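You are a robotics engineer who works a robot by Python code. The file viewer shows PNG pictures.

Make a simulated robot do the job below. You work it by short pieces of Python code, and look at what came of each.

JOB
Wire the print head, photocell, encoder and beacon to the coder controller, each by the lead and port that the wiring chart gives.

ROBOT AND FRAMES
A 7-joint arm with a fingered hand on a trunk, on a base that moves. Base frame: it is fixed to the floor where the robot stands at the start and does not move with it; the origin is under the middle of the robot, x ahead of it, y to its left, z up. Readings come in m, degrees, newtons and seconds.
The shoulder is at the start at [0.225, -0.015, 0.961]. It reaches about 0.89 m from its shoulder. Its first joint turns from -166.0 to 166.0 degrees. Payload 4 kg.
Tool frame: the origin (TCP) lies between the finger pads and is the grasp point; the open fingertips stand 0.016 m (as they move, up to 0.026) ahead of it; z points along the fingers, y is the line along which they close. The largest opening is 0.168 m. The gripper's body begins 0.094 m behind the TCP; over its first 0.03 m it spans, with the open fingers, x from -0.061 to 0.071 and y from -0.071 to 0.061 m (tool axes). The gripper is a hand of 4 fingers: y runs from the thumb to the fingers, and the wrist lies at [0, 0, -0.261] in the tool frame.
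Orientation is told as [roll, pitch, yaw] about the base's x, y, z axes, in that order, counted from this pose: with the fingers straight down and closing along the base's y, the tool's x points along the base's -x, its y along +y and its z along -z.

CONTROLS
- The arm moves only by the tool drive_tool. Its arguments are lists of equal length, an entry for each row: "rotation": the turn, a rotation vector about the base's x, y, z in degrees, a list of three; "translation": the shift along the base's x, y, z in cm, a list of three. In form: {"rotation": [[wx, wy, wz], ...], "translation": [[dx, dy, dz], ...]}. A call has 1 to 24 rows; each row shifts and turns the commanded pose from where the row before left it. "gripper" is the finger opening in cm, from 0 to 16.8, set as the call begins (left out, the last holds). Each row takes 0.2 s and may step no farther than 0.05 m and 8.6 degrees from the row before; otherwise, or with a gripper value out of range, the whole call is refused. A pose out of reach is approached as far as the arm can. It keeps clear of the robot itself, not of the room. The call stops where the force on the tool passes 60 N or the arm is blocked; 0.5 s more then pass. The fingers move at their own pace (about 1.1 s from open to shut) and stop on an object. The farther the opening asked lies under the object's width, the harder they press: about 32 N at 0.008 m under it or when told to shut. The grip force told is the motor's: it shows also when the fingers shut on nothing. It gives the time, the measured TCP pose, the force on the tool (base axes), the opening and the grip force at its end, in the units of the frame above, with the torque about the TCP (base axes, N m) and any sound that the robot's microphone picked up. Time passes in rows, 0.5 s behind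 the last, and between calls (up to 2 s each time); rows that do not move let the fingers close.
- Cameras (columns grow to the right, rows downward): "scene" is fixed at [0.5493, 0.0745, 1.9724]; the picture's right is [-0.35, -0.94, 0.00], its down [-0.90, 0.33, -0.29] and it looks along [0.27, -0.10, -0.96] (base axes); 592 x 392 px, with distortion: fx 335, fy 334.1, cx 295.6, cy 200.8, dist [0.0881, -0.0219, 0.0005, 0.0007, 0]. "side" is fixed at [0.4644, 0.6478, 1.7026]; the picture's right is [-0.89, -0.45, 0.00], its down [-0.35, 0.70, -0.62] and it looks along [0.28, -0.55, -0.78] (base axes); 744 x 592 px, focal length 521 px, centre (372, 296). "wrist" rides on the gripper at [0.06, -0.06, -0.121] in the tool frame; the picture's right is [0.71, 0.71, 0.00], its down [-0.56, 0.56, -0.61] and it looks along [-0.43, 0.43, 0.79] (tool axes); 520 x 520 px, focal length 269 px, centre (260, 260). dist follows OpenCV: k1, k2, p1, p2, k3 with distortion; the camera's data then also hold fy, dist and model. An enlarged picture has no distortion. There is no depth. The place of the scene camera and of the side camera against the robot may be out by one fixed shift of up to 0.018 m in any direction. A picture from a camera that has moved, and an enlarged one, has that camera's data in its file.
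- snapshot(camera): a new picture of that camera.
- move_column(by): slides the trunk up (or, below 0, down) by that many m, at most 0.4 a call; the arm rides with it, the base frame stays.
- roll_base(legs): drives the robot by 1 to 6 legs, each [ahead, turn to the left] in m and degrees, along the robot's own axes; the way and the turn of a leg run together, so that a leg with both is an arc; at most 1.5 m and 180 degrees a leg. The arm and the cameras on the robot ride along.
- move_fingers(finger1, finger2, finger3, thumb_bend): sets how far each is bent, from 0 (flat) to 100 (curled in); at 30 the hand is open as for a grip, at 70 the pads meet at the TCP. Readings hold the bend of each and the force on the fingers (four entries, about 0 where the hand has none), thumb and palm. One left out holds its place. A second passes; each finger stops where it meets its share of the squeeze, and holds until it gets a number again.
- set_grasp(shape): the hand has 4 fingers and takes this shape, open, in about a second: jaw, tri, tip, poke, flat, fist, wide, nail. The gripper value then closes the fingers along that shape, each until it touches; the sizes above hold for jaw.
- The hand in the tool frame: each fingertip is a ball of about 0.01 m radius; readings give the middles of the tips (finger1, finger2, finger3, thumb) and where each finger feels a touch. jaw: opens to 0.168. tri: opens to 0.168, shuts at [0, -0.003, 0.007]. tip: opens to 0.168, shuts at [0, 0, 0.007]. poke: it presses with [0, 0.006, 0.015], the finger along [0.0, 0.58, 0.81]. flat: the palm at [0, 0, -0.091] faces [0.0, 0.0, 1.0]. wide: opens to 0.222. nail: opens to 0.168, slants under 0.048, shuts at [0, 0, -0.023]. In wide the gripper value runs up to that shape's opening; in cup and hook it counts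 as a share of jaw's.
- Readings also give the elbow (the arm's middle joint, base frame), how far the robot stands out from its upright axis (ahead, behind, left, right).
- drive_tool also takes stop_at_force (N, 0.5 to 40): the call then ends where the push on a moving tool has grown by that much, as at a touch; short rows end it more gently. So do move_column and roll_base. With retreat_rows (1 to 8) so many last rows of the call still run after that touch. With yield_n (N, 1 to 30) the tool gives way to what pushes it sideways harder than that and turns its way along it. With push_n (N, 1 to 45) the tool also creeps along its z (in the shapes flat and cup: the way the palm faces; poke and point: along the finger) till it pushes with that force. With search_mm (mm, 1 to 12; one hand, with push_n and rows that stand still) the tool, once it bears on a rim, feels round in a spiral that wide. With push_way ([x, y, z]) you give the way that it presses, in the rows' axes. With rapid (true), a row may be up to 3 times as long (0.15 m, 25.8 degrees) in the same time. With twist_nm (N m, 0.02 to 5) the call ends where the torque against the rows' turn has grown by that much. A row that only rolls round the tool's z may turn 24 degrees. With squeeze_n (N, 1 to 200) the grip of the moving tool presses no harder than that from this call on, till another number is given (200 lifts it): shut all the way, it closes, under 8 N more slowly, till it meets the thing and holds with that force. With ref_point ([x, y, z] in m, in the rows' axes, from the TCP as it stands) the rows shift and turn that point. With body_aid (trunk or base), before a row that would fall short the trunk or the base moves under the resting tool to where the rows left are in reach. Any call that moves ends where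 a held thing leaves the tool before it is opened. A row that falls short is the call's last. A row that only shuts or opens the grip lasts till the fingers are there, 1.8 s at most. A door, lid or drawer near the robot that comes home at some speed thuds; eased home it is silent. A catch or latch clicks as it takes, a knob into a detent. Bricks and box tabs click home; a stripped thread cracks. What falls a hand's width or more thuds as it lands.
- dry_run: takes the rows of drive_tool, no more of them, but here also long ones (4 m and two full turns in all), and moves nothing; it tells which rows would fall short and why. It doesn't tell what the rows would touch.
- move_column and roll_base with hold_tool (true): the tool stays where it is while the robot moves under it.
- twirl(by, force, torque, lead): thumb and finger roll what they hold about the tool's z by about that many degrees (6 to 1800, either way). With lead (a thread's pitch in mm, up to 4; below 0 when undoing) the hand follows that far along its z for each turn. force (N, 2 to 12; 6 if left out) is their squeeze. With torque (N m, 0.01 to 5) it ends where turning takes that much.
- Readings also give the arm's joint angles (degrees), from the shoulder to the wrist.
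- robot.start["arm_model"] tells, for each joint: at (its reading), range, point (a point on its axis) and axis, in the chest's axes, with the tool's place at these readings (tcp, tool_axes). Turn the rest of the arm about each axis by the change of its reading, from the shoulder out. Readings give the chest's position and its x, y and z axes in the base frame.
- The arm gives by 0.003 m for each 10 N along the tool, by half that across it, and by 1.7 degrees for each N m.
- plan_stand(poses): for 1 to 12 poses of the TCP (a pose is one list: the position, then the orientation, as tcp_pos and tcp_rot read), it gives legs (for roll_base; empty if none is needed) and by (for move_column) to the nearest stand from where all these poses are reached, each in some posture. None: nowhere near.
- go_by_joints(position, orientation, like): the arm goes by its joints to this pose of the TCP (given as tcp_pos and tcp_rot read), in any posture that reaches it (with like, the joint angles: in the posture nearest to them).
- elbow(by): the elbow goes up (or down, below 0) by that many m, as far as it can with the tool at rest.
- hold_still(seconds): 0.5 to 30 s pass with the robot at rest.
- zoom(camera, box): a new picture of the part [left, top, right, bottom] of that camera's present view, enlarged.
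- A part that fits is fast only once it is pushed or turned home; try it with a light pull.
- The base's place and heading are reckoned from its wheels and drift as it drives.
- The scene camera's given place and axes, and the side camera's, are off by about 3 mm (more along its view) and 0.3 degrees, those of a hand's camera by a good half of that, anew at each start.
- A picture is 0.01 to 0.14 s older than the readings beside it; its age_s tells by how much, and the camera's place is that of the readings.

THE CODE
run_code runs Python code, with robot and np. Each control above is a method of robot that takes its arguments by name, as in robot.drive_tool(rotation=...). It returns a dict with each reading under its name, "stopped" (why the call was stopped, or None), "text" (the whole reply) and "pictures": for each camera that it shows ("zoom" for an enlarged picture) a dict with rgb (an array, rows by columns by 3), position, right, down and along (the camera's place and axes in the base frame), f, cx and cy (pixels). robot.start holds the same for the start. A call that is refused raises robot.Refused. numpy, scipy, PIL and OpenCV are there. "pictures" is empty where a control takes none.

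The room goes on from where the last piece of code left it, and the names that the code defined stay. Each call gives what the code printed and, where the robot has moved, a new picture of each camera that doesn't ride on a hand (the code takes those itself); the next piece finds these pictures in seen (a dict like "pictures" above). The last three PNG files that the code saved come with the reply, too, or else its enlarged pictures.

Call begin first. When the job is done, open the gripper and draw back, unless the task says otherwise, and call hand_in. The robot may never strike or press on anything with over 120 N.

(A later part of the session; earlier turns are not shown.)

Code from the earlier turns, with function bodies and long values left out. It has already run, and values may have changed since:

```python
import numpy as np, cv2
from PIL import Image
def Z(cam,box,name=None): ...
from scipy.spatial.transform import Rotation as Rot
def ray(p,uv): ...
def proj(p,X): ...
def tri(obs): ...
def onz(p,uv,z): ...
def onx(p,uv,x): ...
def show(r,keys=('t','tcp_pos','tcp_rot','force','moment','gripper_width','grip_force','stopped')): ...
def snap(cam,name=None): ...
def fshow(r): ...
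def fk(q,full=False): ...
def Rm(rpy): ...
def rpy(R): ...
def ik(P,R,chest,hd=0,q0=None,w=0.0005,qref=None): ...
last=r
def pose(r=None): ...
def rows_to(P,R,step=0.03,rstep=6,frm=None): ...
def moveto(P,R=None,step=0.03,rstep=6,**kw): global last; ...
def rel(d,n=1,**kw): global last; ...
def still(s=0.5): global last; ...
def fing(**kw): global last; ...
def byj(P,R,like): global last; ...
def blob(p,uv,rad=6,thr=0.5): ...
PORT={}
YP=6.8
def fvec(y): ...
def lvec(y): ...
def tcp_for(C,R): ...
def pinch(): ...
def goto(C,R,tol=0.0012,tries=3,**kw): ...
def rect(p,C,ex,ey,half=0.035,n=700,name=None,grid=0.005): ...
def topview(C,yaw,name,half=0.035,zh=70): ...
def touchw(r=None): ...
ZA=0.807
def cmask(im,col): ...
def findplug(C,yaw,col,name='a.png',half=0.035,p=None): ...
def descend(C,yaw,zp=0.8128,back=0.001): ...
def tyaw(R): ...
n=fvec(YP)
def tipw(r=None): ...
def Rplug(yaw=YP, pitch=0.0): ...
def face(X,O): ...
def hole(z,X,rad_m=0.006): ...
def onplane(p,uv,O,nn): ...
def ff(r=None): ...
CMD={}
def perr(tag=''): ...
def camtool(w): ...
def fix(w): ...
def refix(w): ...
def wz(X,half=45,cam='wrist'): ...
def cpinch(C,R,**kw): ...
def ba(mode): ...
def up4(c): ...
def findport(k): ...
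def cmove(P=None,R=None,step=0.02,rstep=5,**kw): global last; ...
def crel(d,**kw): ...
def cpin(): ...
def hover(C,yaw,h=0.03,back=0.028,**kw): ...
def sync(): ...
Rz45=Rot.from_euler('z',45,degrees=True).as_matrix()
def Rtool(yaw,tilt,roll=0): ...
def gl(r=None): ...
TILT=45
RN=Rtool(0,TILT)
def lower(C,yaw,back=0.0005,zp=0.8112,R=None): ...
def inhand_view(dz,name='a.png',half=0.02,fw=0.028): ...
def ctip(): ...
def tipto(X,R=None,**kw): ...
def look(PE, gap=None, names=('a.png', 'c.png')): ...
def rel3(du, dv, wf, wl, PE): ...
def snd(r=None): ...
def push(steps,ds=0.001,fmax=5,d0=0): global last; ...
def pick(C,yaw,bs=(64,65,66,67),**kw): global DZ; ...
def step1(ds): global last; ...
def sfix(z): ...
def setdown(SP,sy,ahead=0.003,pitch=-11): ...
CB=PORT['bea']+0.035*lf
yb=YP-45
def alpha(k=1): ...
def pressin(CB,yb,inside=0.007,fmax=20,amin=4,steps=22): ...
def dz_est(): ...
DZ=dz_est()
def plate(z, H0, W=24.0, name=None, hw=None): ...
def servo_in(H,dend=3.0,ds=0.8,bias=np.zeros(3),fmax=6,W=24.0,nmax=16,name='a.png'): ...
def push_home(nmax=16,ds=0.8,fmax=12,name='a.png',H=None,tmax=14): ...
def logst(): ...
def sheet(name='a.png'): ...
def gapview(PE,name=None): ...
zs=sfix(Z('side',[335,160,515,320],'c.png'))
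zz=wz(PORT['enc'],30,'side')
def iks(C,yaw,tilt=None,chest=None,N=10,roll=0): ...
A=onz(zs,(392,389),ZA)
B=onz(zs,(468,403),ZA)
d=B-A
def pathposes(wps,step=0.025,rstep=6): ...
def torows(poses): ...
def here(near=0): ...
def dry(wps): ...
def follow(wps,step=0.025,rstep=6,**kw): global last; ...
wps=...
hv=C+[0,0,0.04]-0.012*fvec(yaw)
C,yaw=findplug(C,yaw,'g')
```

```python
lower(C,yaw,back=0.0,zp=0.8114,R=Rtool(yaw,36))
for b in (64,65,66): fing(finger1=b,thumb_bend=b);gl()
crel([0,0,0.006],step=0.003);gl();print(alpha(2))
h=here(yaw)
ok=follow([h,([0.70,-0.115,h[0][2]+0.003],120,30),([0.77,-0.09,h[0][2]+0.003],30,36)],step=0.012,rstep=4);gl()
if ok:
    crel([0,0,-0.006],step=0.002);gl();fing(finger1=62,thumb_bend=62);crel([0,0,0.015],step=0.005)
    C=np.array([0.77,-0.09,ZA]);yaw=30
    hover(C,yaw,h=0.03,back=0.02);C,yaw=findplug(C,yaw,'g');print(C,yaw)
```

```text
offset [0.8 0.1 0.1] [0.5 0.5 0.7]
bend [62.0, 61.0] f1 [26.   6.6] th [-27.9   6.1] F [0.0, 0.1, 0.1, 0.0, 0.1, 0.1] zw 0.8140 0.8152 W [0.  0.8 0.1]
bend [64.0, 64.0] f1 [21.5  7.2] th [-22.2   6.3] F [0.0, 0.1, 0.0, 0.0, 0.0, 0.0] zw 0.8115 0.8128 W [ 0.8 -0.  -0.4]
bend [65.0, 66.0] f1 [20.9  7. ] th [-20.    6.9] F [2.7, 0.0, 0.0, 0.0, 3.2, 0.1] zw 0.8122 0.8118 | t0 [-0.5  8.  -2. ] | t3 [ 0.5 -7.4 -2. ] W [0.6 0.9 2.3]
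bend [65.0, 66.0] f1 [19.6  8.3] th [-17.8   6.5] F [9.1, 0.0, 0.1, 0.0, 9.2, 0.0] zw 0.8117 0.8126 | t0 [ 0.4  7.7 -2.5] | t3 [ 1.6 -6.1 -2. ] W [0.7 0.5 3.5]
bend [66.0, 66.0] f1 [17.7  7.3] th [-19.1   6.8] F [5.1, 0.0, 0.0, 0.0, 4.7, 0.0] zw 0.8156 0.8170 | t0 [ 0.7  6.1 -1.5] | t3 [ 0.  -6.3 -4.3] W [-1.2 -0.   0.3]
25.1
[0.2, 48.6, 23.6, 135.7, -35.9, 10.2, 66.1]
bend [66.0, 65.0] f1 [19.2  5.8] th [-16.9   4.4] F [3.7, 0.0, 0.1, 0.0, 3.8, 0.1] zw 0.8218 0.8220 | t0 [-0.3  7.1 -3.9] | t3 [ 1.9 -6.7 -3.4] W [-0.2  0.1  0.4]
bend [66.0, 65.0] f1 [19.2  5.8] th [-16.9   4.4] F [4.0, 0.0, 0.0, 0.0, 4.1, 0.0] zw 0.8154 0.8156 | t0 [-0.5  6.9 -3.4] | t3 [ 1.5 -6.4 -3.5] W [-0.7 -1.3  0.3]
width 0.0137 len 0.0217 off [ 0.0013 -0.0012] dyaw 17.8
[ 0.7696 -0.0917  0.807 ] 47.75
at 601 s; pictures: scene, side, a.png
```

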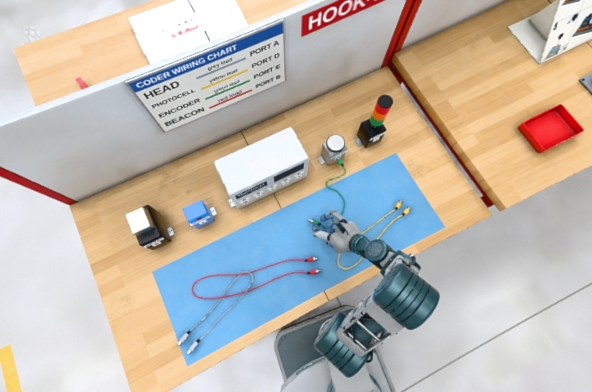

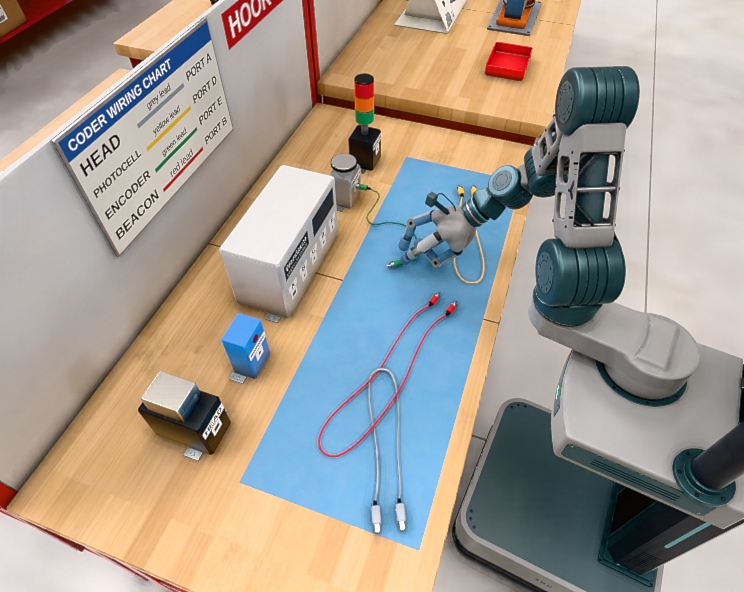

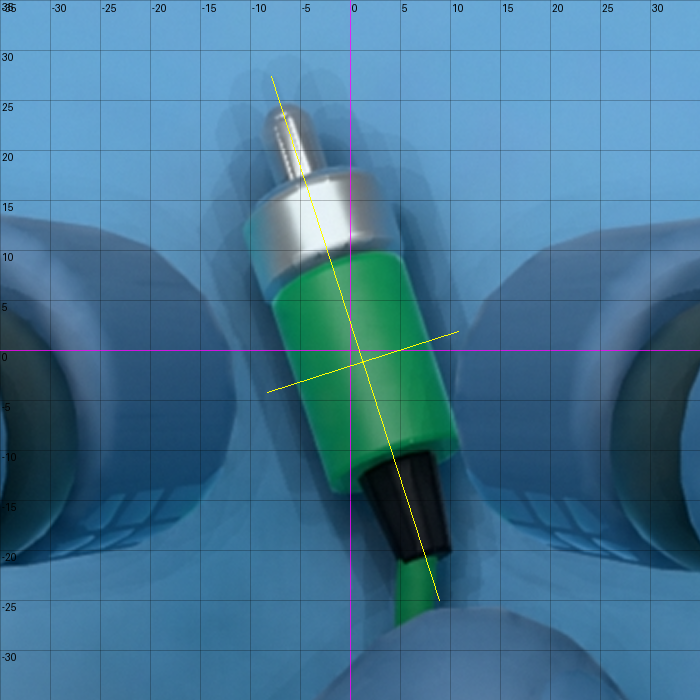

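```python
hover(C,yaw,h=0.03,back=0.02);C,yaw=findplug(C,yaw,'g');print(C,yaw)
pick(C,yaw,bs=(64,65,66),back=0.001,zp=0.8108);a=alpha(3);print(a)
inhand_view(DZ,'b.png')
if a is not None and a<23.5:
    h=here()
    ok=follow([h,([0.80,-0.12,0.86],30,45),([0.85,-0.28,0.91],-25,45),(CB-0.035*fvec(yb)+[0,0,0.035],yb,45)],step=0.015,rstep=4);cmove();gl();perr()
    z=wz(CB,60);rect(z,CB,-lvec(yb),fvec(yb),half=0.03,name='a.png')
```

```text
width 0.0135 len 0.0215 off [ 0.0009 -0.0003] dyaw 0.0
[ 0.7701 -0.0926  0.807 ] 47.75
offset [0.8 0.5 0.9] [0.7 0.4 0.5]
bend [62.0, 61.0] f1 [25.3  6.4] th [-26.9   6.1] F [0.1, 0.0, 0.0, 0.1, 0.0, 0.0] zw 0.8128 0.8137 W [-0.4  0.3  0.8]
bend [64.0, 63.0] f1 [21.4  6.1] th [-22.6   6.1] F [0.0, 0.0, 0.0, 0.0, 0.0, 0.1] zw 0.8110 0.8119 W [0.9 0.5 0.1]
bend [65.0, 65.0] f1 [19.6  7.1] th [-20.3   7.8] F [2.8, 0.0, 0.0, 0.0, 3.0, 0.1] zw 0.8107 0.8109 | t0 [ 0.4  8.1 -2.9] | t3 [-1.  -8.6 -2.2] W [-0.4 -0.2  1.9]
bend [65.0, 66.0] f1 [18.   8.1] th [-18.9   7.3] F [9.6, 0.0, 0.0, 0.0, 9.0, 0.1] zw 0.8093 0.8098 | t0 [ 0.3  5.2 -2.5] | t3 [ 0.4 -7.1 -2.4] W [-1.1 -0.3  5.1]
bend [65.0, 66.0] f1 [18.   8.1] th [-18.2   7. ] F [8.6, 0.0, 0.0, 0.0, 8.0, 0.0] zw 0.8189 0.8196 | t0 [ 0.4  5.3 -1.9] | t3 [ 1.1 -6.8 -2.7] W [-0.1  0.4 -0. ]
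25.2
at 614 s; pictures: scene, side, a.png, b.png
```

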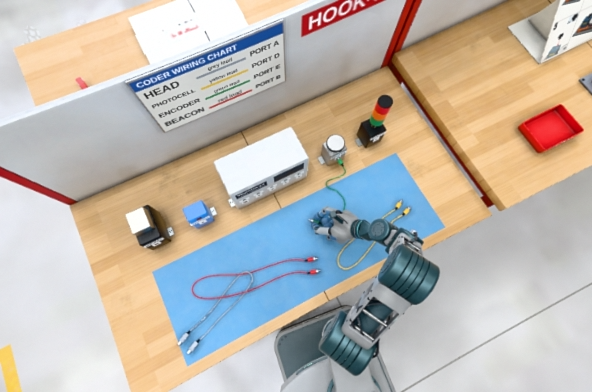

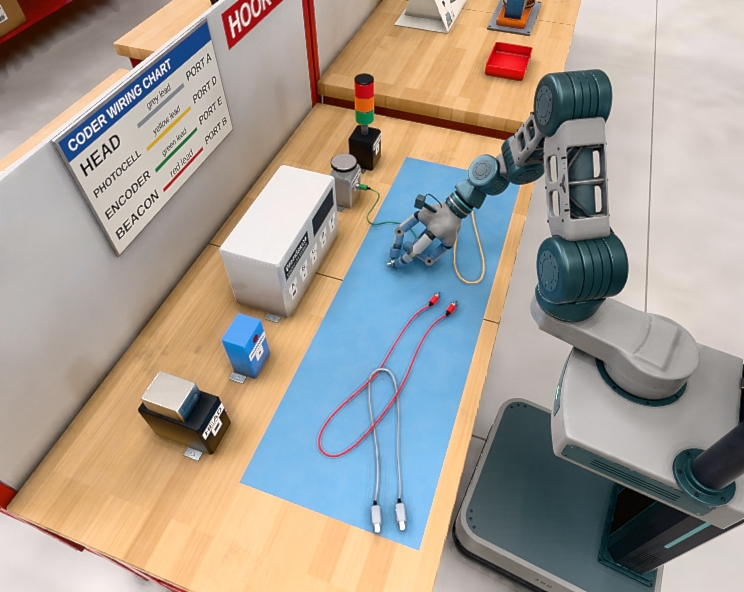

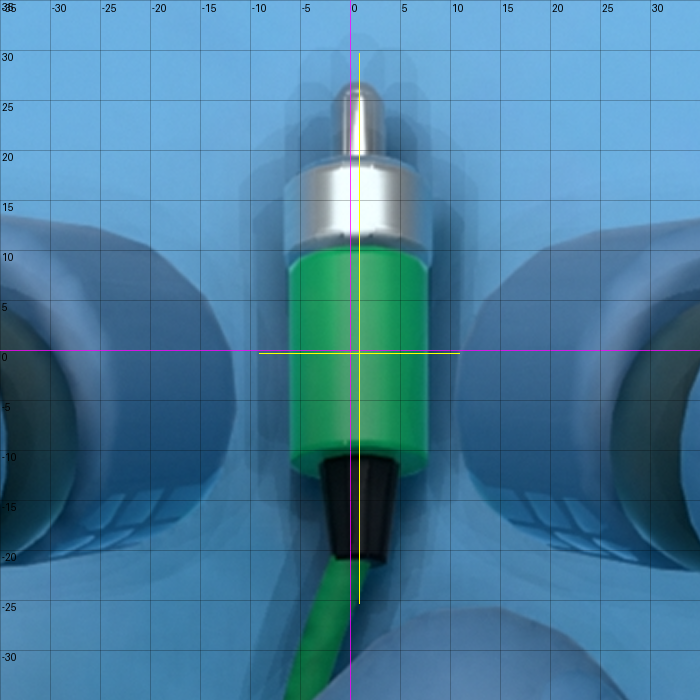

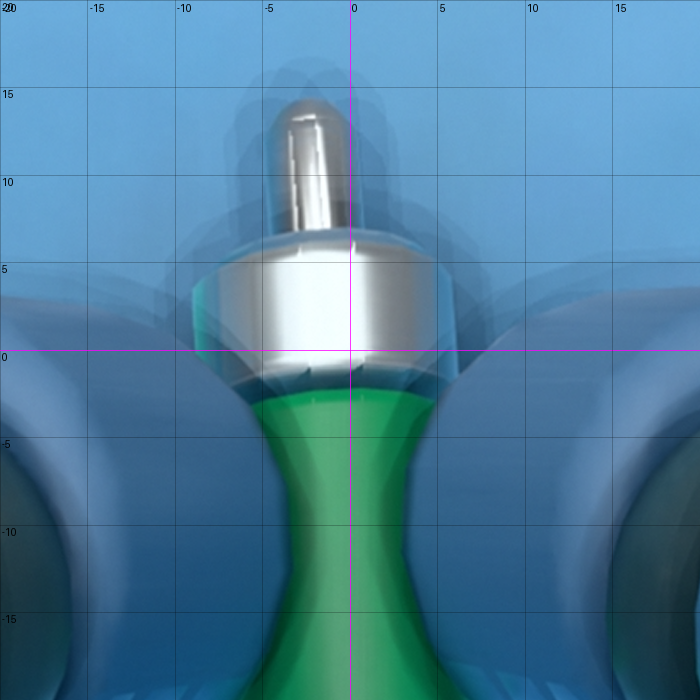

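```python
print(alpha(4))
HAND={'tip':np.array([0.0412,0.0023,DZ]),'yaw':3.5,'pitch':0.}
h=here()
ok=follow([h,([0.80,-0.12,0.84],30,45),([0.84,-0.27,0.89],-25,45),(CB-0.035*fvec(yb)+[0,0,0.035],yb,45)],step=0.015,rstep=4);cmove();gl();perr()
z=wz(CB,60);rect(z,CB,-lvec(yb),fvec(yb),half=0.03,name='a.png')
```

```text
24.2
[-6.0, 37.9, 37.0, 86.0, 4.4, 12.3, 138.4]
bend [65.0, 66.0] f1 [18.   8.1] th [-18.5   5.7] F [7.7, 0.0, 0.1, 0.1, 7.6, 0.0] zw 0.9237 0.9256 | t0 [-1.5  6.  -2. ] | t3 [ 0.3 -6.4 -3.4] W [ 0.2 -0.7 -0.2]
 err [2.1 0.4 0.3] rot [0.1 0.  0. ]
at 622 s; pictures: scene, side, a.png
```

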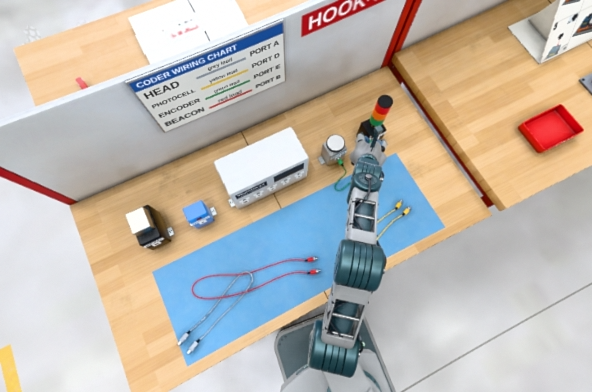

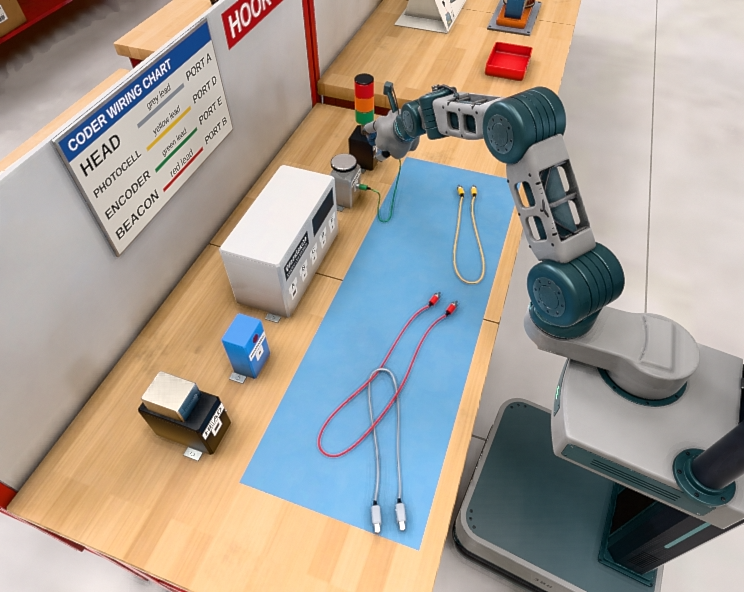

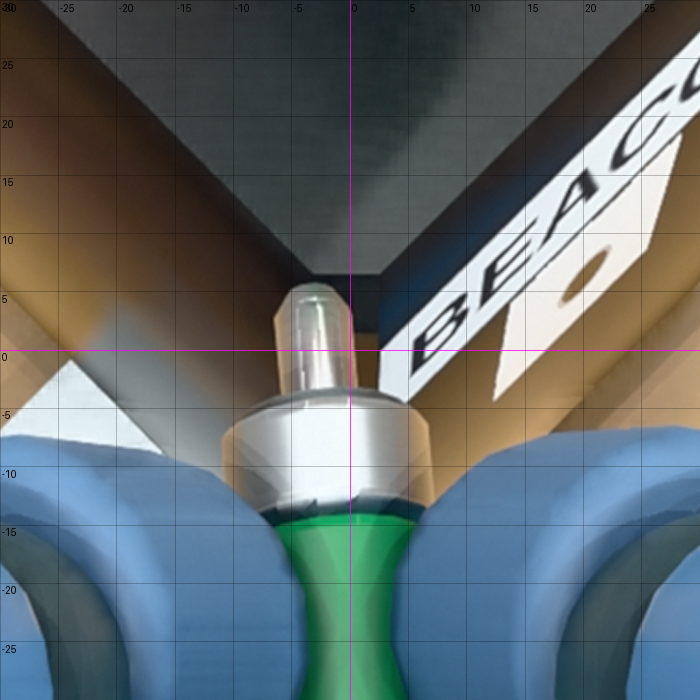

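```python
def pressin(CB,yb,inside=0.007,fmax=20,amin=8,steps=20,verbose=False):
    G=CB+inside*fvec(yb);G[2]=CB[2]+0.0135
    R=Rtool(yb-HAND['yaw'],TILT)
    cpinch(G+[0,0,0.015],R,step=0.008);cpinch(G+[0,0,0.002],R,step=0.004)
    for i in range(steps):
        step1(np.array([0,0,-0.001]));F=(R@RN.T).T@np.array(last['mean force']);a=alpha()
        print('%.1f'%(1000*(cpin()[2]-CB[2])),'meas %.1f'%(1000*(pinch()[2]-CB[2])),'a',a,'Fm',np.round(F,1),last['finger forces'])
        if last['stopped'] or a is None or F[2]>fmax or (a<amin and i>4): break
    gl()
pressin(CB,yb)
a=alpha(3);print(a)
z=wz(CB+0.01*fvec(yb),60);rect(z,CB+[0,0,0.007],-lvec(yb),fvec(yb),half=0.04,name='b.png')
if a is not None and -12<a<10:
    fing(finger1=67,thumb_bend=67);gl()
    crel([0,0,0.012],step=0.003);gl()
    crel(-0.03*fvec(yb),step=0.01);sync();gl()
    DZ=dz_est();print(DZ);inhand_view(DZ,'a.png')
```

```text
14.5 meas 16.0 a 28.0 Fm [-0.2 -0.3 -0.3] [7.7, 0.0, 0.0, 0.0, 7.5, 0.0]
13.5 meas 12.8 a 22.0 Fm [-0.2 -0.2  0. ] [7.6, 0.0, 0.0, 0.1, 7.7, 0.0]
12.5 meas 12.4 a 24.5 Fm [-0.5  0.7  1.3] [7.7, 0.1, 0.1, 0.0, 8.8, 0.0]
11.5 meas 12.4 a 27.3 Fm [-0.4  0.8  2.8] [8.1, 0.0, 0.1, 0.0, 8.7, 0.0]
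10.5 meas 13.4 a 31.4 Fm [0.3 0.3 4. ] [8.3, 0.0, 0.0, 0.1, 8.9, 0.1]
9.5 meas 13.4 a 33.0 Fm [0.3 0.4 3.8] [8.3, 0.0, 0.0, 0.0, 8.9, 0.1]
8.5 meas 13.2 a 26.7 Fm [-0.1  0.7  5.5] [8.6, 0.0, 0.1, 0.1, 9.2, 0.0]
7.5 meas 13.1 a 30.2 Fm [-0.1  0.5  6.7] [8.6, 0.0, 0.0, 0.0, 9.5, 0.0]
6.5 meas 13.4 a 29.9 Fm [-0.4  0.8  8.3] [9.0, 0.1, 0.0, 0.0, 9.8, 0.0]
5.5 meas 13.4 a 27.9 Fm [-0.8  1.1  8.5] [9.0, 0.0, 0.0, 0.0, 10.4, 0.1]
stopped in row 4: the held thing left the tool; the commanded pose is now the measured one
10.2 meas 10.2 a 7.1 Fm [-2.4  1.2  7.7] [8.2, 0.1, 0.1, 0.1, 7.8, 0.0]
bend [64.0, 66.0] f1 [20.6  8. ] th [-17.5   7.6] F [8.2, 0.1, 0.1, 0.1, 7.8, 0.0] zw 0.8997 0.8987 | t0 [-1.1  6.5 -0.9] | t3 [ 0.4 -7.1 -0.8] W [-0.1  0.   3. ]
5.4
bend [64.0, 67.0] f1 [21.1  9.2] th [-17.    7.4] F [13.0, 0.0, 0.0, 0.0, 13.6, 0.0] zw 0.8996 0.8988 | t0 [-1.8  6.9 -0.6] | t3 [ 1.2 -6.9 -1.6] W [ 0.7 -0.1  3.3]
bend [64.0, 67.0] f1 [21.1  9.2] th [-17.    7.4] F [13.6, 0.0, 0.1, 0.0, 13.5, 0.1] zw 0.9100 0.9093 | t0 [-0.6  6.2 -0.6] | t3 [ 1.4 -7.5 -1.4] W [-0.8 -0.3  1.4]
bend [64.0, 67.0] f1 [21.1  9.2] th [-17.    7.4] F [13.6, 0.0, 0.1, 0.0, 13.6, 0.0] zw 0.9103 0.9096 | t0 [-2.3  6.2 -1.4] | t3 [ 1.3 -7.6 -1.2] W [-0.4 -0.1 -0.2]
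pad mid [ 0.0152 -0.0014  0.0035] alpha 8.5
0.0014162438425630265
at 641 s; pictures: scene, side, b.png, a.png
```

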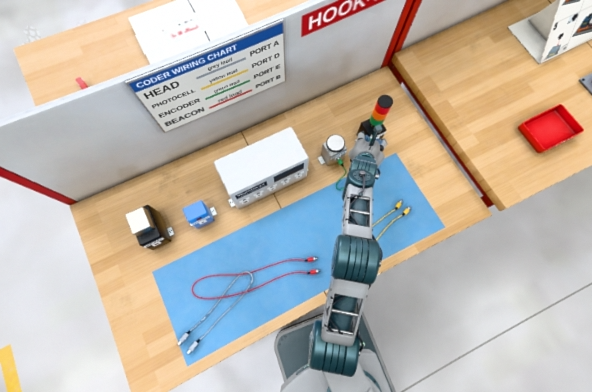

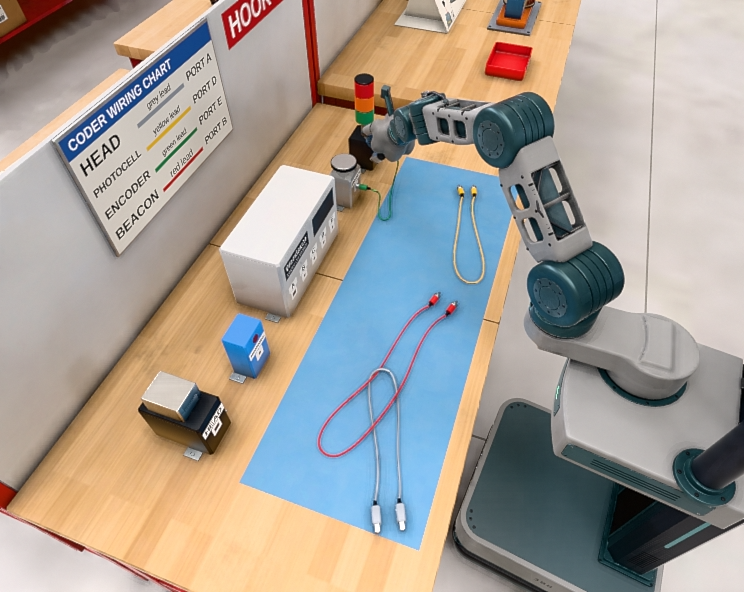

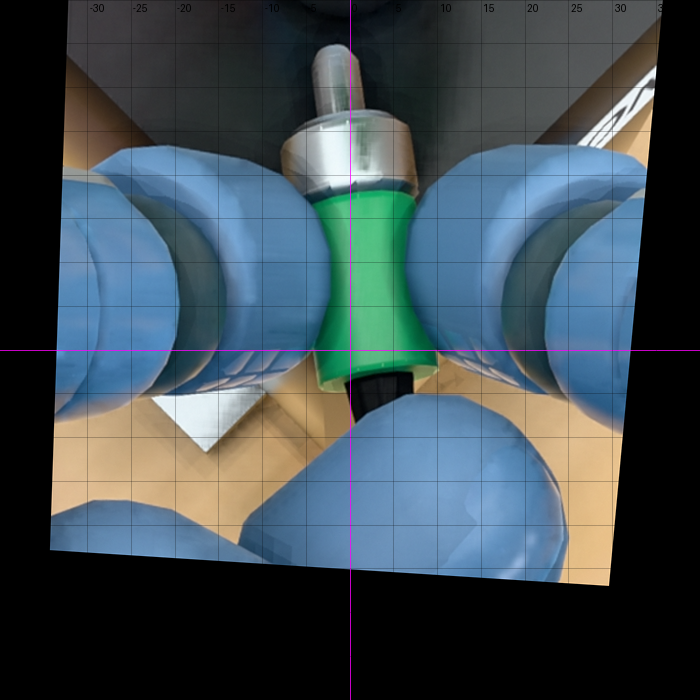

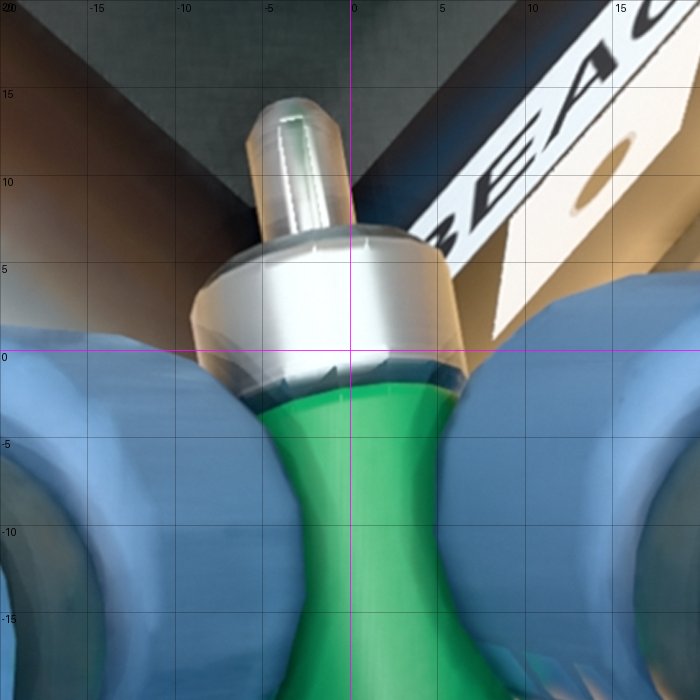

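```python
def gapmm():
    # visible gap between the two pads, from the coloured body between them
    p,R=CMD['P'],CMD['R'];f,l,u=(R@RN.T).T;O=p+u*0.003+f*0.016
    im=rect(wz(O,43),O,-l,f,half=0.0125);h=cv2.cvtColor(im,cv2.COLOR_RGB2HSV)
    m=~((h[...,0]>95)&(h[...,0]<120)&(h[...,1]>60));w=m[150:550,100:600].sum(1)
    return round(w.min()*25/700,1)
def repress(CB,yb,inside=0.007,target=2.):
    G=CB+inside*fvec(yb);G[2]=CB[2]+0.0135
    R=Rtool(yb-HAND['yaw']*0.5,TILT)
    cpinch(G+[0,0,0.012],R,step=0.008);cpinch(G+[0,0,0.002],R,step=0.004)
    for i in range(12):
        step1(np.array([0,0,-0.001]));F=(R@RN.T).T@np.array(last['mean force'])
        if F[2]>2.5 or last['stopped']: break
    print('contact at',cpin()[2]-CB[2],pinch()[2]-CB[2],F)
    fing(finger1=65,thumb_bend=65);gl()
    for i in range(12):
        step1(np.array([0,0,-0.0007]));F=(R@RN.T).T@np.array(last['mean force']);a=alpha(2)
        print('%.1f'%(1000*(cpin()[2]-CB[2])),'meas %.1f'%(1000*(pinch()[2]-CB[2])),'a',a,'Fm',np.round(F,1),last['finger forces'])
        if a is None or F[2]>9 or a<target: break
HAND['yaw']=10
repress(CB,yb,target=4)
z=wz(CB+0.01*fvec(yb),60);rect(z,CB+[0,0,0.007],-lvec(yb),fvec(yb),half=0.04,name='b.png')
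print(alpha(4));gl()
```

```text
contact at 0.008499999999999952 0.010760159124706403 [-0.1814 -0.1429  3.69  ]
bend [64.0, 67.0] f1 [21.4  7.1] th [-20.1   9.2] F [5.2, 0.0, 0.0, 0.0, 5.8, 0.1] zw 0.9012 0.8989 | t0 [-1.5  7.4 -3.3] | t3 [ 1.9 -7.  -1. ] W [-0.6  0.7  3.4]
7.8 meas 9.3 a 12.5 Fm [ 0.5 -0.7  2.5] [6.9, 0.2, 0.0, 0.1, 6.0, 0.0]
7.1 meas 9.0 a 12.5 Fm [ 0.9 -0.5  3.6] [7.1, 0.1, 0.0, 0.1, 6.4, 0.0]
6.4 meas 8.9 a 10.6 Fm [1.1 0.2 3.8] [6.7, 0.1, 0.0, 0.0, 6.3, 0.0]
5.7 meas 9.6 a 10.9 Fm [ 1.4 -0.4  5. ] [6.5, 0.1, 0.0, 0.0, 6.1, 0.0]
5.0 meas 9.3 a 10.7 Fm [0.6 0.  6.6] [7.0, 0.0, 0.1, 0.0, 6.3, 0.0]
4.3 meas 9.2 a 5.8 Fm [ 0.8 -0.2  6.5] [7.1, 0.0, 0.0, 0.0, 6.5, 0.0]
3.6 meas 8.5 a 7.1 Fm [ 0.  -0.5  7.4] [7.1, 0.1, 0.0, 0.0, 6.5, 0.1]
2.9 meas 8.3 a 6.8 Fm [ 1.1 -0.1  7.4] [6.6, 0.1, 0.0, 0.0, 6.2, 0.0]
2.2 meas 7.9 a 4.3 Fm [ 0.1 -0.5  7.5] [6.7, 0.1, 0.0, 0.1, 7.1, 0.0]
1.5 meas 7.8 a 6.1 Fm [ 1.2 -0.1  7.6] [6.4, 0.0, 0.0, 0.0, 7.1, 0.0]
0.8 meas 7.7 a 15.5 Fm [-0.6 -0.2  9. ] [6.7, 0.0, 0.0, 0.0, 8.7, 0.1]
13.0
bend [65.0, 64.0] f1 [19.9  6.6] th [-20.2   6.3] F [6.8, 0.0, 0.0, 0.0, 8.7, 0.1] zw 0.8978 0.8984 | t0 [-1.6  7.3 -1.1] | t3 [ 2.5 -4.7 -2.4] W [-1.  -0.6  7.9]
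at 669 s; pictures: scene, side, b.png
```

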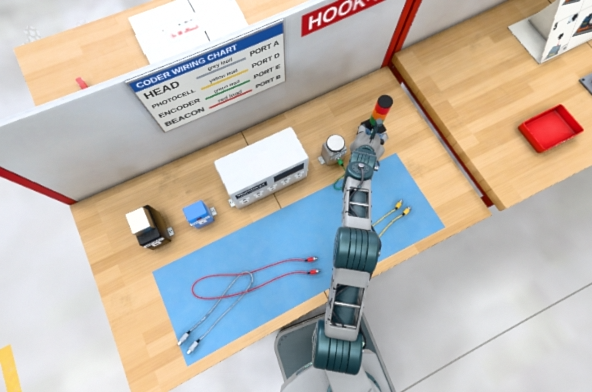

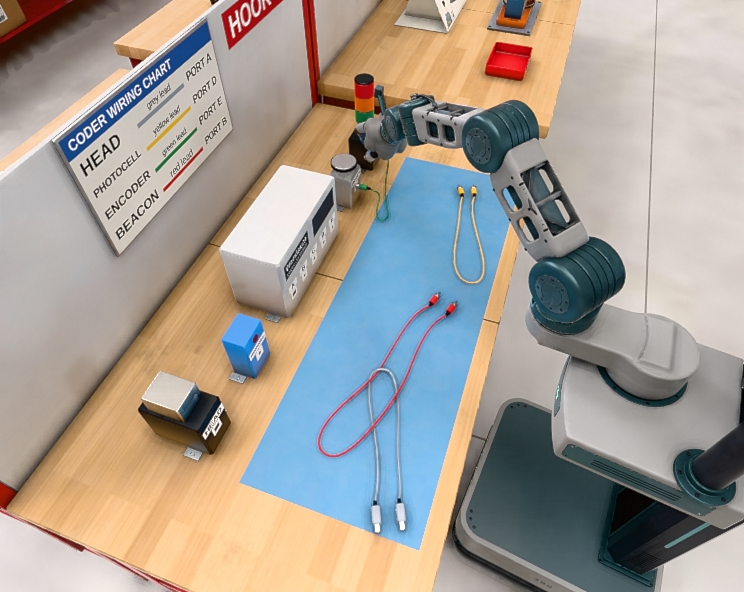

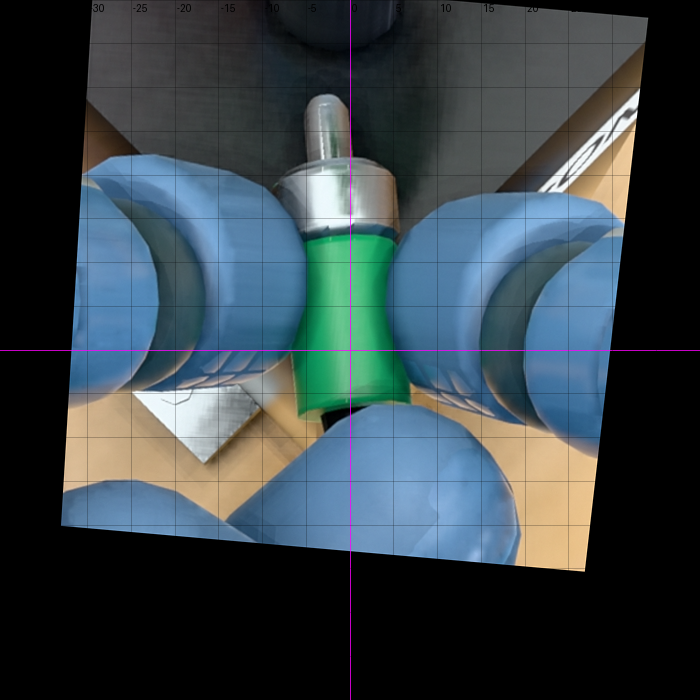

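```python
names='ray proj tri onz onplane Z snap wz fix sfix up4 rect hole plate findplug hover lower pick inhand_view dz_est alpha gl gapmm pressin repress Rplug ctip tipto look rel3 servo_in push_home step1 logst sheet gapview ff snd face cmove crel cpinch cpin pinch pose perr sync byj fing still fvec lvec here follow dry iks ik fk Rtool'.split()
for i in range(5):
    step1(np.array([0,0,0.0007]));print(np.round(last['mean force'],1),alpha(),last['finger forces'])
    if last['mean force'][2]<3.5: break
fing(finger1=66,thumb_bend=66);gl()
fing(finger1=67,thumb_bend=67);gl()
crel([0,0,0.012],step=0.003);gl()
crel(-0.03*fvec(yb)+[0,0,0.005],step=0.008);sync();gl()
DZ=dz_est();print(DZ);inhand_view(DZ,'a.png');print(gapmm())
snap('wrist','b.png')
```

```text
[-0.7 -0.2  8.1] 13.2 [6.8, 0.1, 0.1, 0.1, 8.3, 0.0]
[-0.8 -0.2  8.2] 12.0 [6.8, 0.0, 0.1, 0.0, 8.3, 0.1]
[ 0.8 -1.1  6.5] 5.8 [6.4, 0.0, 0.0, 0.1, 6.9, 0.1]
[-1.   0.1  5.9] 6.0 [7.2, 0.1, 0.0, 0.0, 7.2, 0.0]
[-0.5  0.3  4.8] 7.5 [7.0, 0.1, 0.1, 0.1, 6.6, 0.0]
bend [65.0, 66.0] f1 [20.2  9. ] th [-18.4   7.4] F [11.5, 0.0, 0.1, 0.0, 11.7, 0.0] zw 0.8973 0.8976 | t0 [-1.2  6.6 -0.3] | t3 [ 1.9 -5.3  0. ] W [-0.9  0.1  6.6]
bend [64.0, 68.0] f1 [20.4  8.1] th [-16.9   7.5] F [16.2, 0.0, 0.0, 0.0, 20.6, 0.0] zw 0.8991 0.8977 | t0 [ 0.   7.1 -0.7] | t3 [ 3.9 -4.2 -3.1] W [-1.   1.3  7.5]
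bend [64.0, 68.0] f1 [20.4  8.1] th [-16.9   7.5] F [17.5, 0.0, 0.0, 0.1, 17.5, 0.1] zw 0.9047 0.9033 | t0 [-1.1  5.9 -1.1] | t3 [ 2.3 -6.3 -0.2] W [ 0.1  0.2 -0.2]
bend [64.0, 68.0] f1 [20.4  8.1] th [-16.9   7.5] F [17.4, 0.1, 0.0, 0.1, 17.5, 0.1] zw 0.9107 0.9093 | t0 [-0.9  5.9 -1.4] | t3 [ 2.7 -6.8 -0.5] W [0.5 0.1 0.5]
pad mid [ 0.0146 -0.0012  0.0036] alpha 6.0
0.002167074313651309
7.8
at 679 s; pictures: scene, side, a.png, b.png
```

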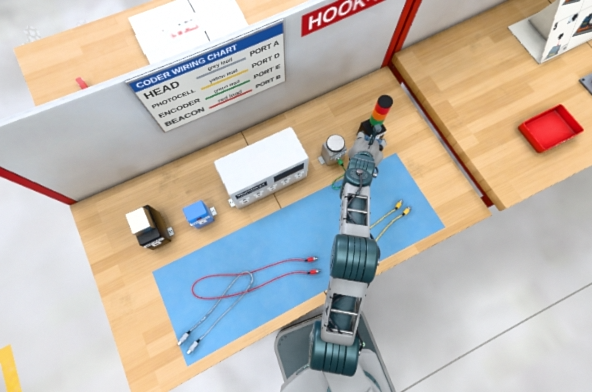

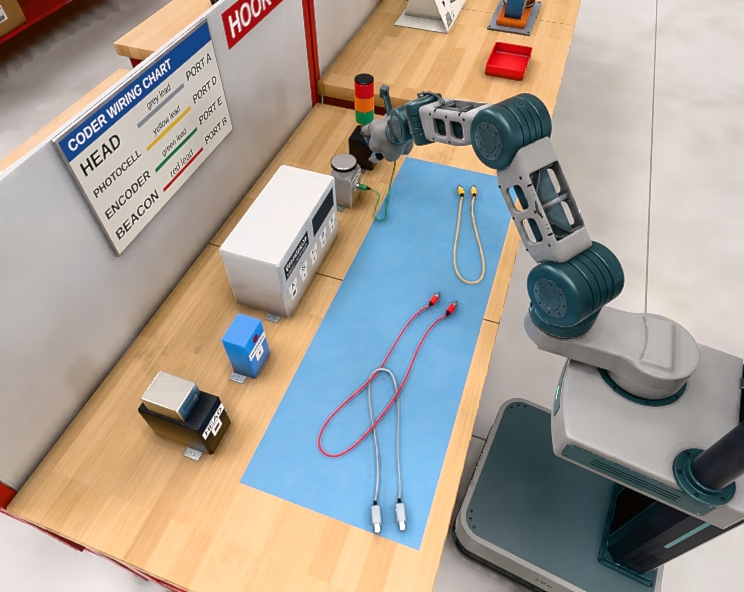

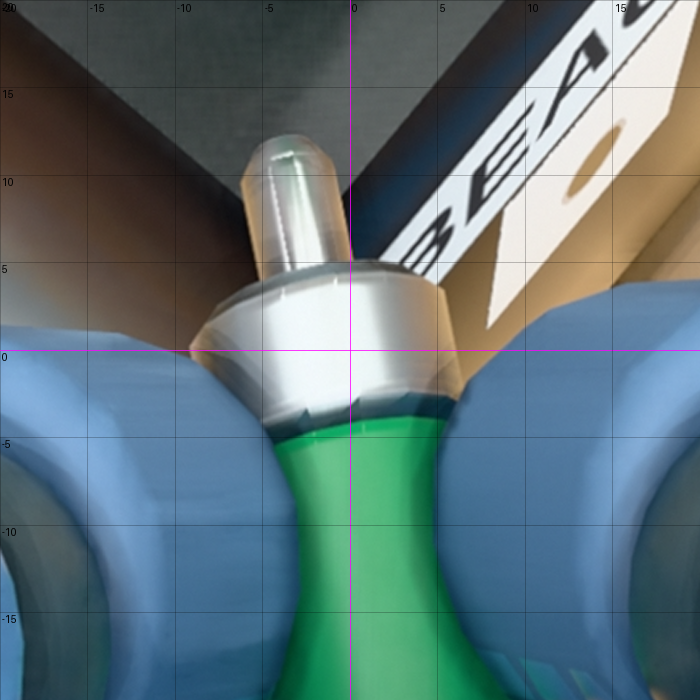

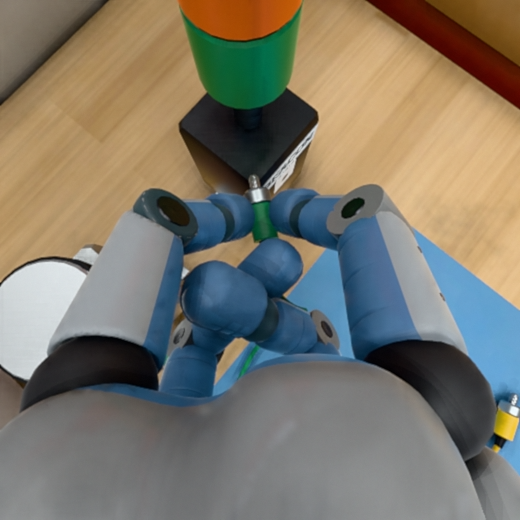

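```python
HAND.update(tip=np.array([0.0393,0.0035,0.002]),yaw=9.5,pitch=0.)
PE=np.array([*PORT['E'][:2],0.85]);print(PE,PORT['enc'],here())
h=here()
wps=[h,(np.array([0.85,-0.35,0.92]),-25,45),(np.array([0.82,-0.25,0.91]),-10,45),(np.array([0.84,-0.12,0.89]),YP-9.5,45)]
follow(wps,step=0.015,rstep=4);gl()
tipto(PE-0.04*n,step=0.01);gl();sync();print(alpha(2))
snap('wrist','b.png');inhand_view(DZ,'a.png')
```

```text
[ 0.9386 -0.0905  0.85  ] [ 0.9567 -0.2444  0.85  ] (array([ 0.9533, -0.3556,  0.9113]), np.float64(-43.19999999999999), np.float64(45.0))
[-13.0, 52.4, 13.5, 135.4, -25.3, -6.9, 103.8]
bend [64.0, 68.0] f1 [20.5  9.5] th [-15.    7.9] F [17.0, 0.1, 0.0, 0.0, 17.3, 0.0] zw 0.8881 0.8867 | t0 [-2.3  5.3  0.4] | t3 [ 1.6 -4.7  0.5] W [ 0.  -0.9  0.5]
bend [64.0, 68.0] f1 [20.5  9.5] th [-15.6   7.1] F [16.9, 0.0, 0.1, 0.0, 17.3, 0.0] zw 0.8520 0.8512 | t0 [-2.1  5.1  0.1] | t3 [ 1.2 -5.6 -0.3] W [0.5 0.6 0. ]
6.4
at 687 s; pictures: scene, side, b.png, a.png
```

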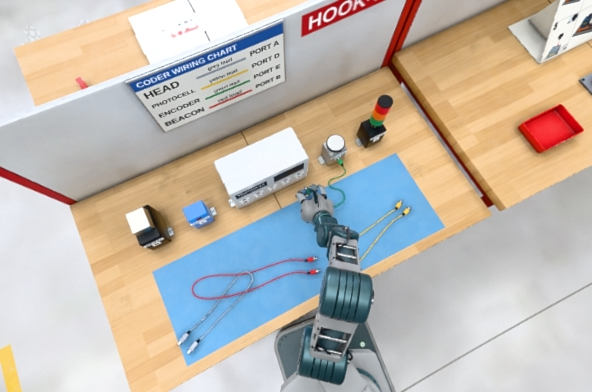

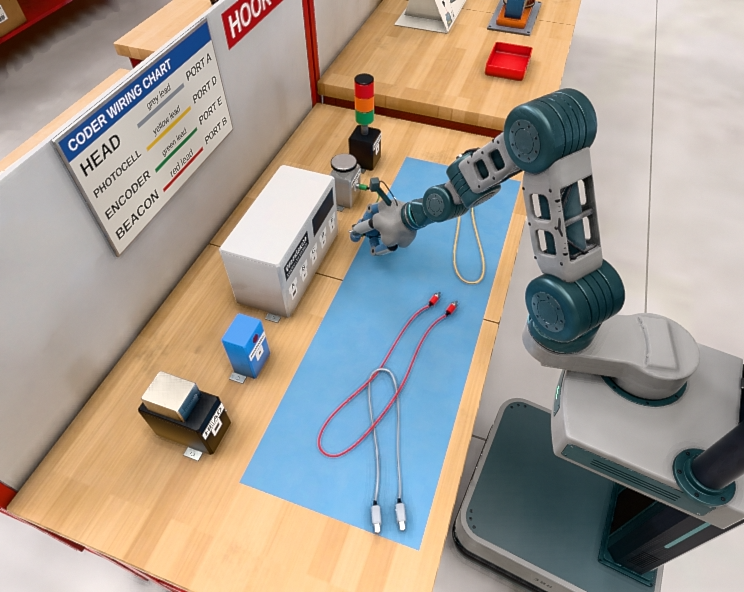

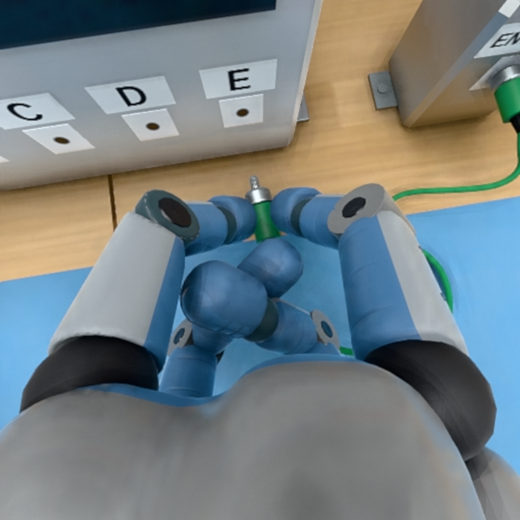

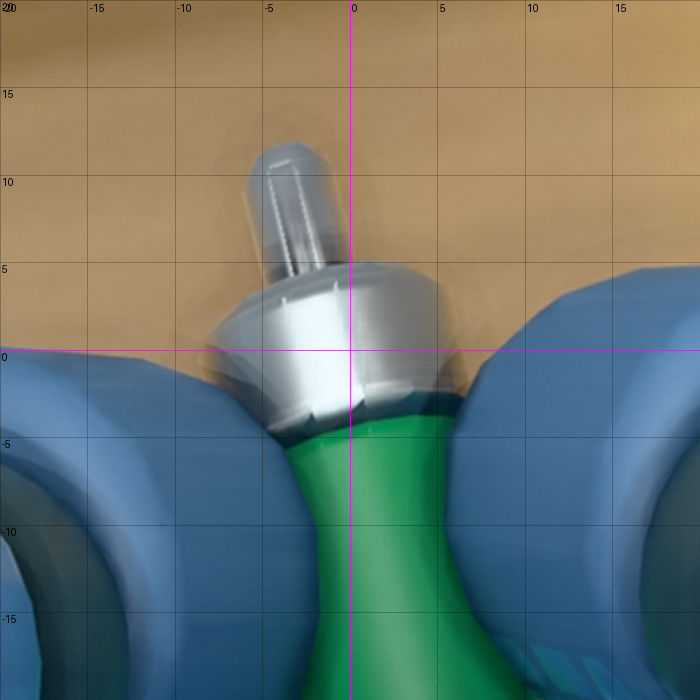

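```python
HAND.update(tip=np.array([0.0390,0.0035,0.002]),yaw=10.5,pitch=0.)
tipto(PE-0.02*n,step=0.008);tipto(PE-0.006*n,step=0.004);gl();perr()
L=look(PE)
H=plate(L['z'],onz(L['z'],hole(L['z'],PE),0.85),name='b.png');print('H-PE',face(H,PE),'tip-H',face(ctip(),H))
```

```text
bend [64.0, 68.0] f1 [20.5  9.5] th [-15.6   7.1] F [16.7, 0.1, 0.1, 0.1, 17.3, 0.0] zw 0.8522 0.8514 | t0 [-2.1  5.7 -0.1] | t3 [ 1.9 -5.2 -0.6] W [ 0.5  0.  -0.3]
 err [ 1.  -0.4  0.6] rot [ 0.  -0.   0.1]
wrist: hole seen on tip plane, from tip [5.2 0.6 0. ]  hole at z=.85 from port [-0.8  0.6  0. ]
side: expected tip-hole (px in crop) [87. 23.]  per mm n,l,z [array([-14.4,  -3.8]), array([-6. , 10.3]), array([ -0.9, -11.3])]
H-PE [-0.2  0.5 -0.6] tip-H [-5.8 -0.5  0.6]
at 689 s; pictures: scene, side, a.png, c.png, b.png
```

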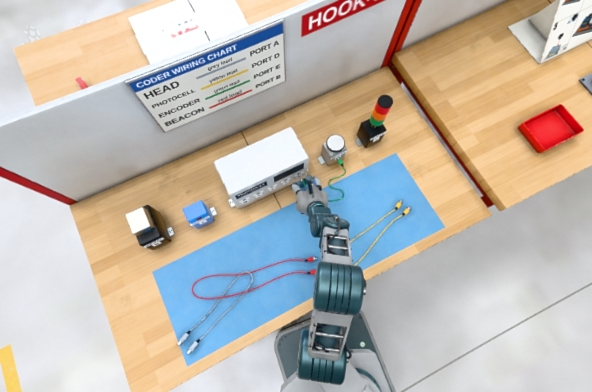

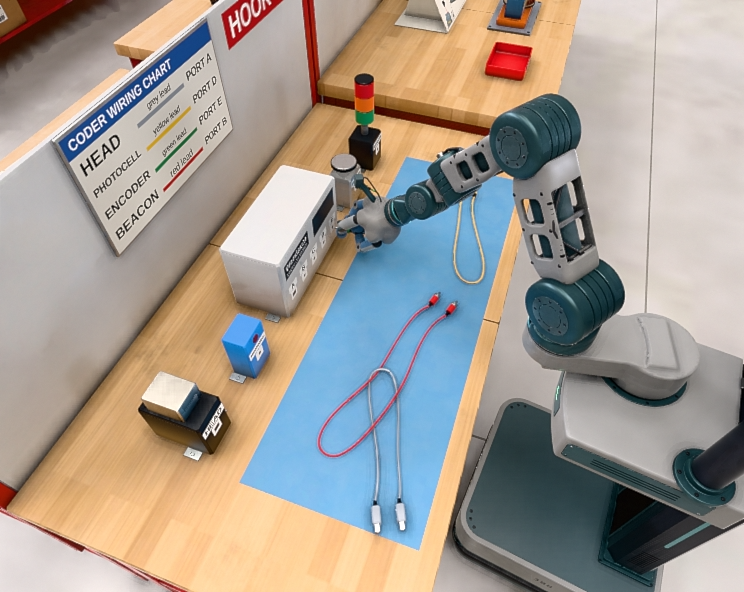

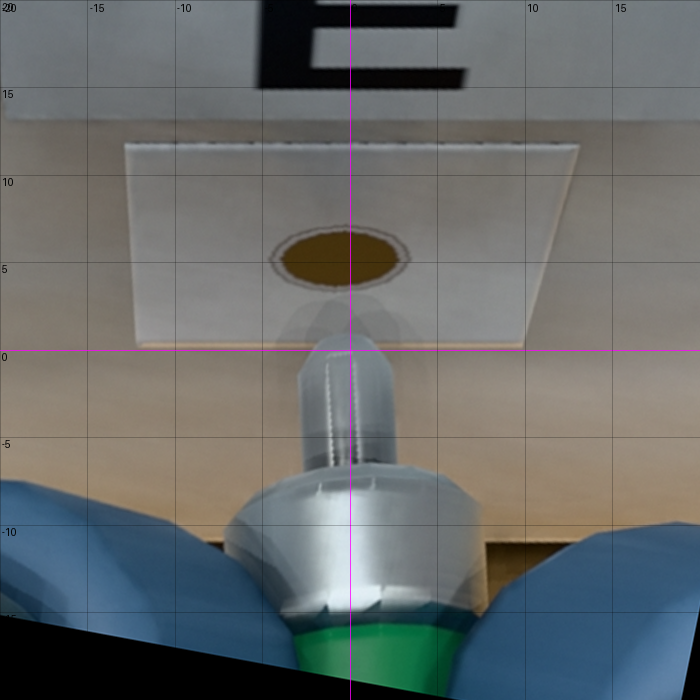

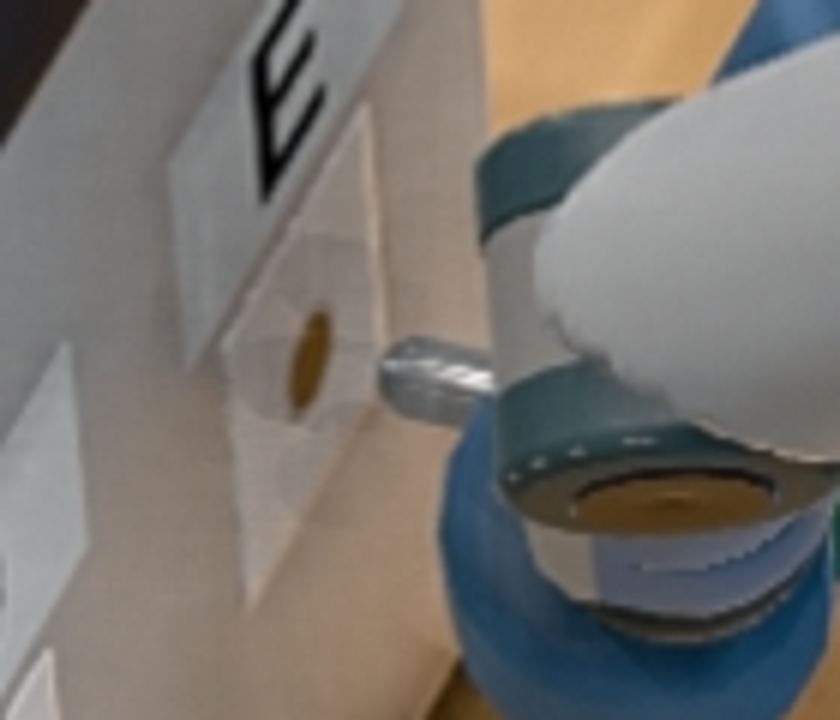

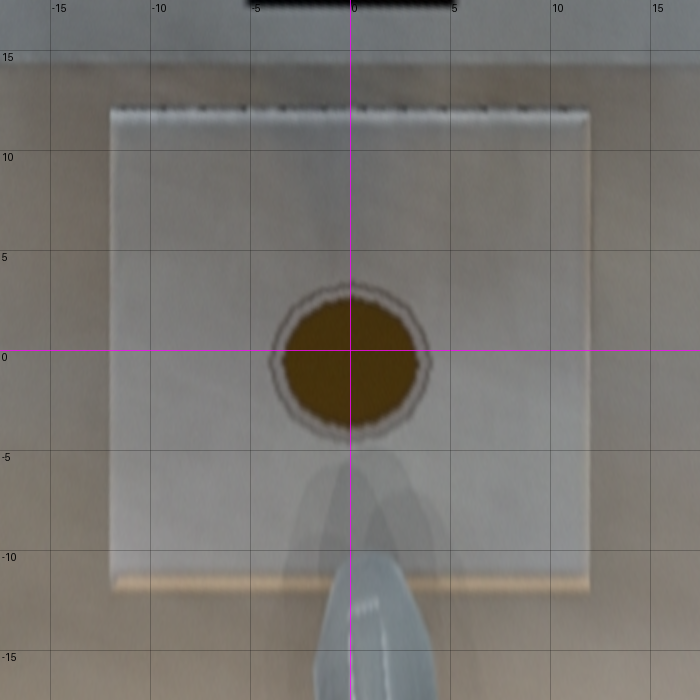

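```python
x=rel3(75,8,-5.2,-0.5,PE)
H=servo_in(H,dend=0.8,bias=np.array([0.4,0.1,0.3]))
```

```text
tip-hole n,l,z [-5.26 -0.48  0.4 ] res [ 0.8  0.5  0.7 -0. ]
tip-hole [-5.3 -0.4  0.9] F [ 0.5 -0.1 -0.3] grip 16.7 17.3 a 3.5 []
tip-hole [-4.2  0.5 -0.1] F [ 0.2 -0.  -0.5] grip 16.8 17.3 a 1.2 []
tip-hole [-3.2  0.  -0.3] F [ 0.4 -0.2 -0.5] grip 16.8 17.3 a -1.5 []
tip-hole [-2.1 -0.4 -0.8] F [-0.1  0.2 -0.2] grip 16.8 17.3 a 2.2 []
tip-hole [-2.1 -0.3  0.3] F [-0.1  0.5 -0.2] grip 16.8 17.4 a 5.0 []
tip-hole [-0.6  0.2  0. ] F [ 0.3 -0.2 -0.2] grip 16.7 17.2 a 1.3 []
tip-hole [ 0.  -0.3  0.3] F [-0.7 -0.1 -0.2] grip 16.9 17.4 a 6.3 []
tip-hole [ 1.  -0.2 -0.3] F [-1.7 -0.8  0.6] grip 17.3 17.1 a 8.0 []
at 695 s; pictures: scene, side, a.png
```

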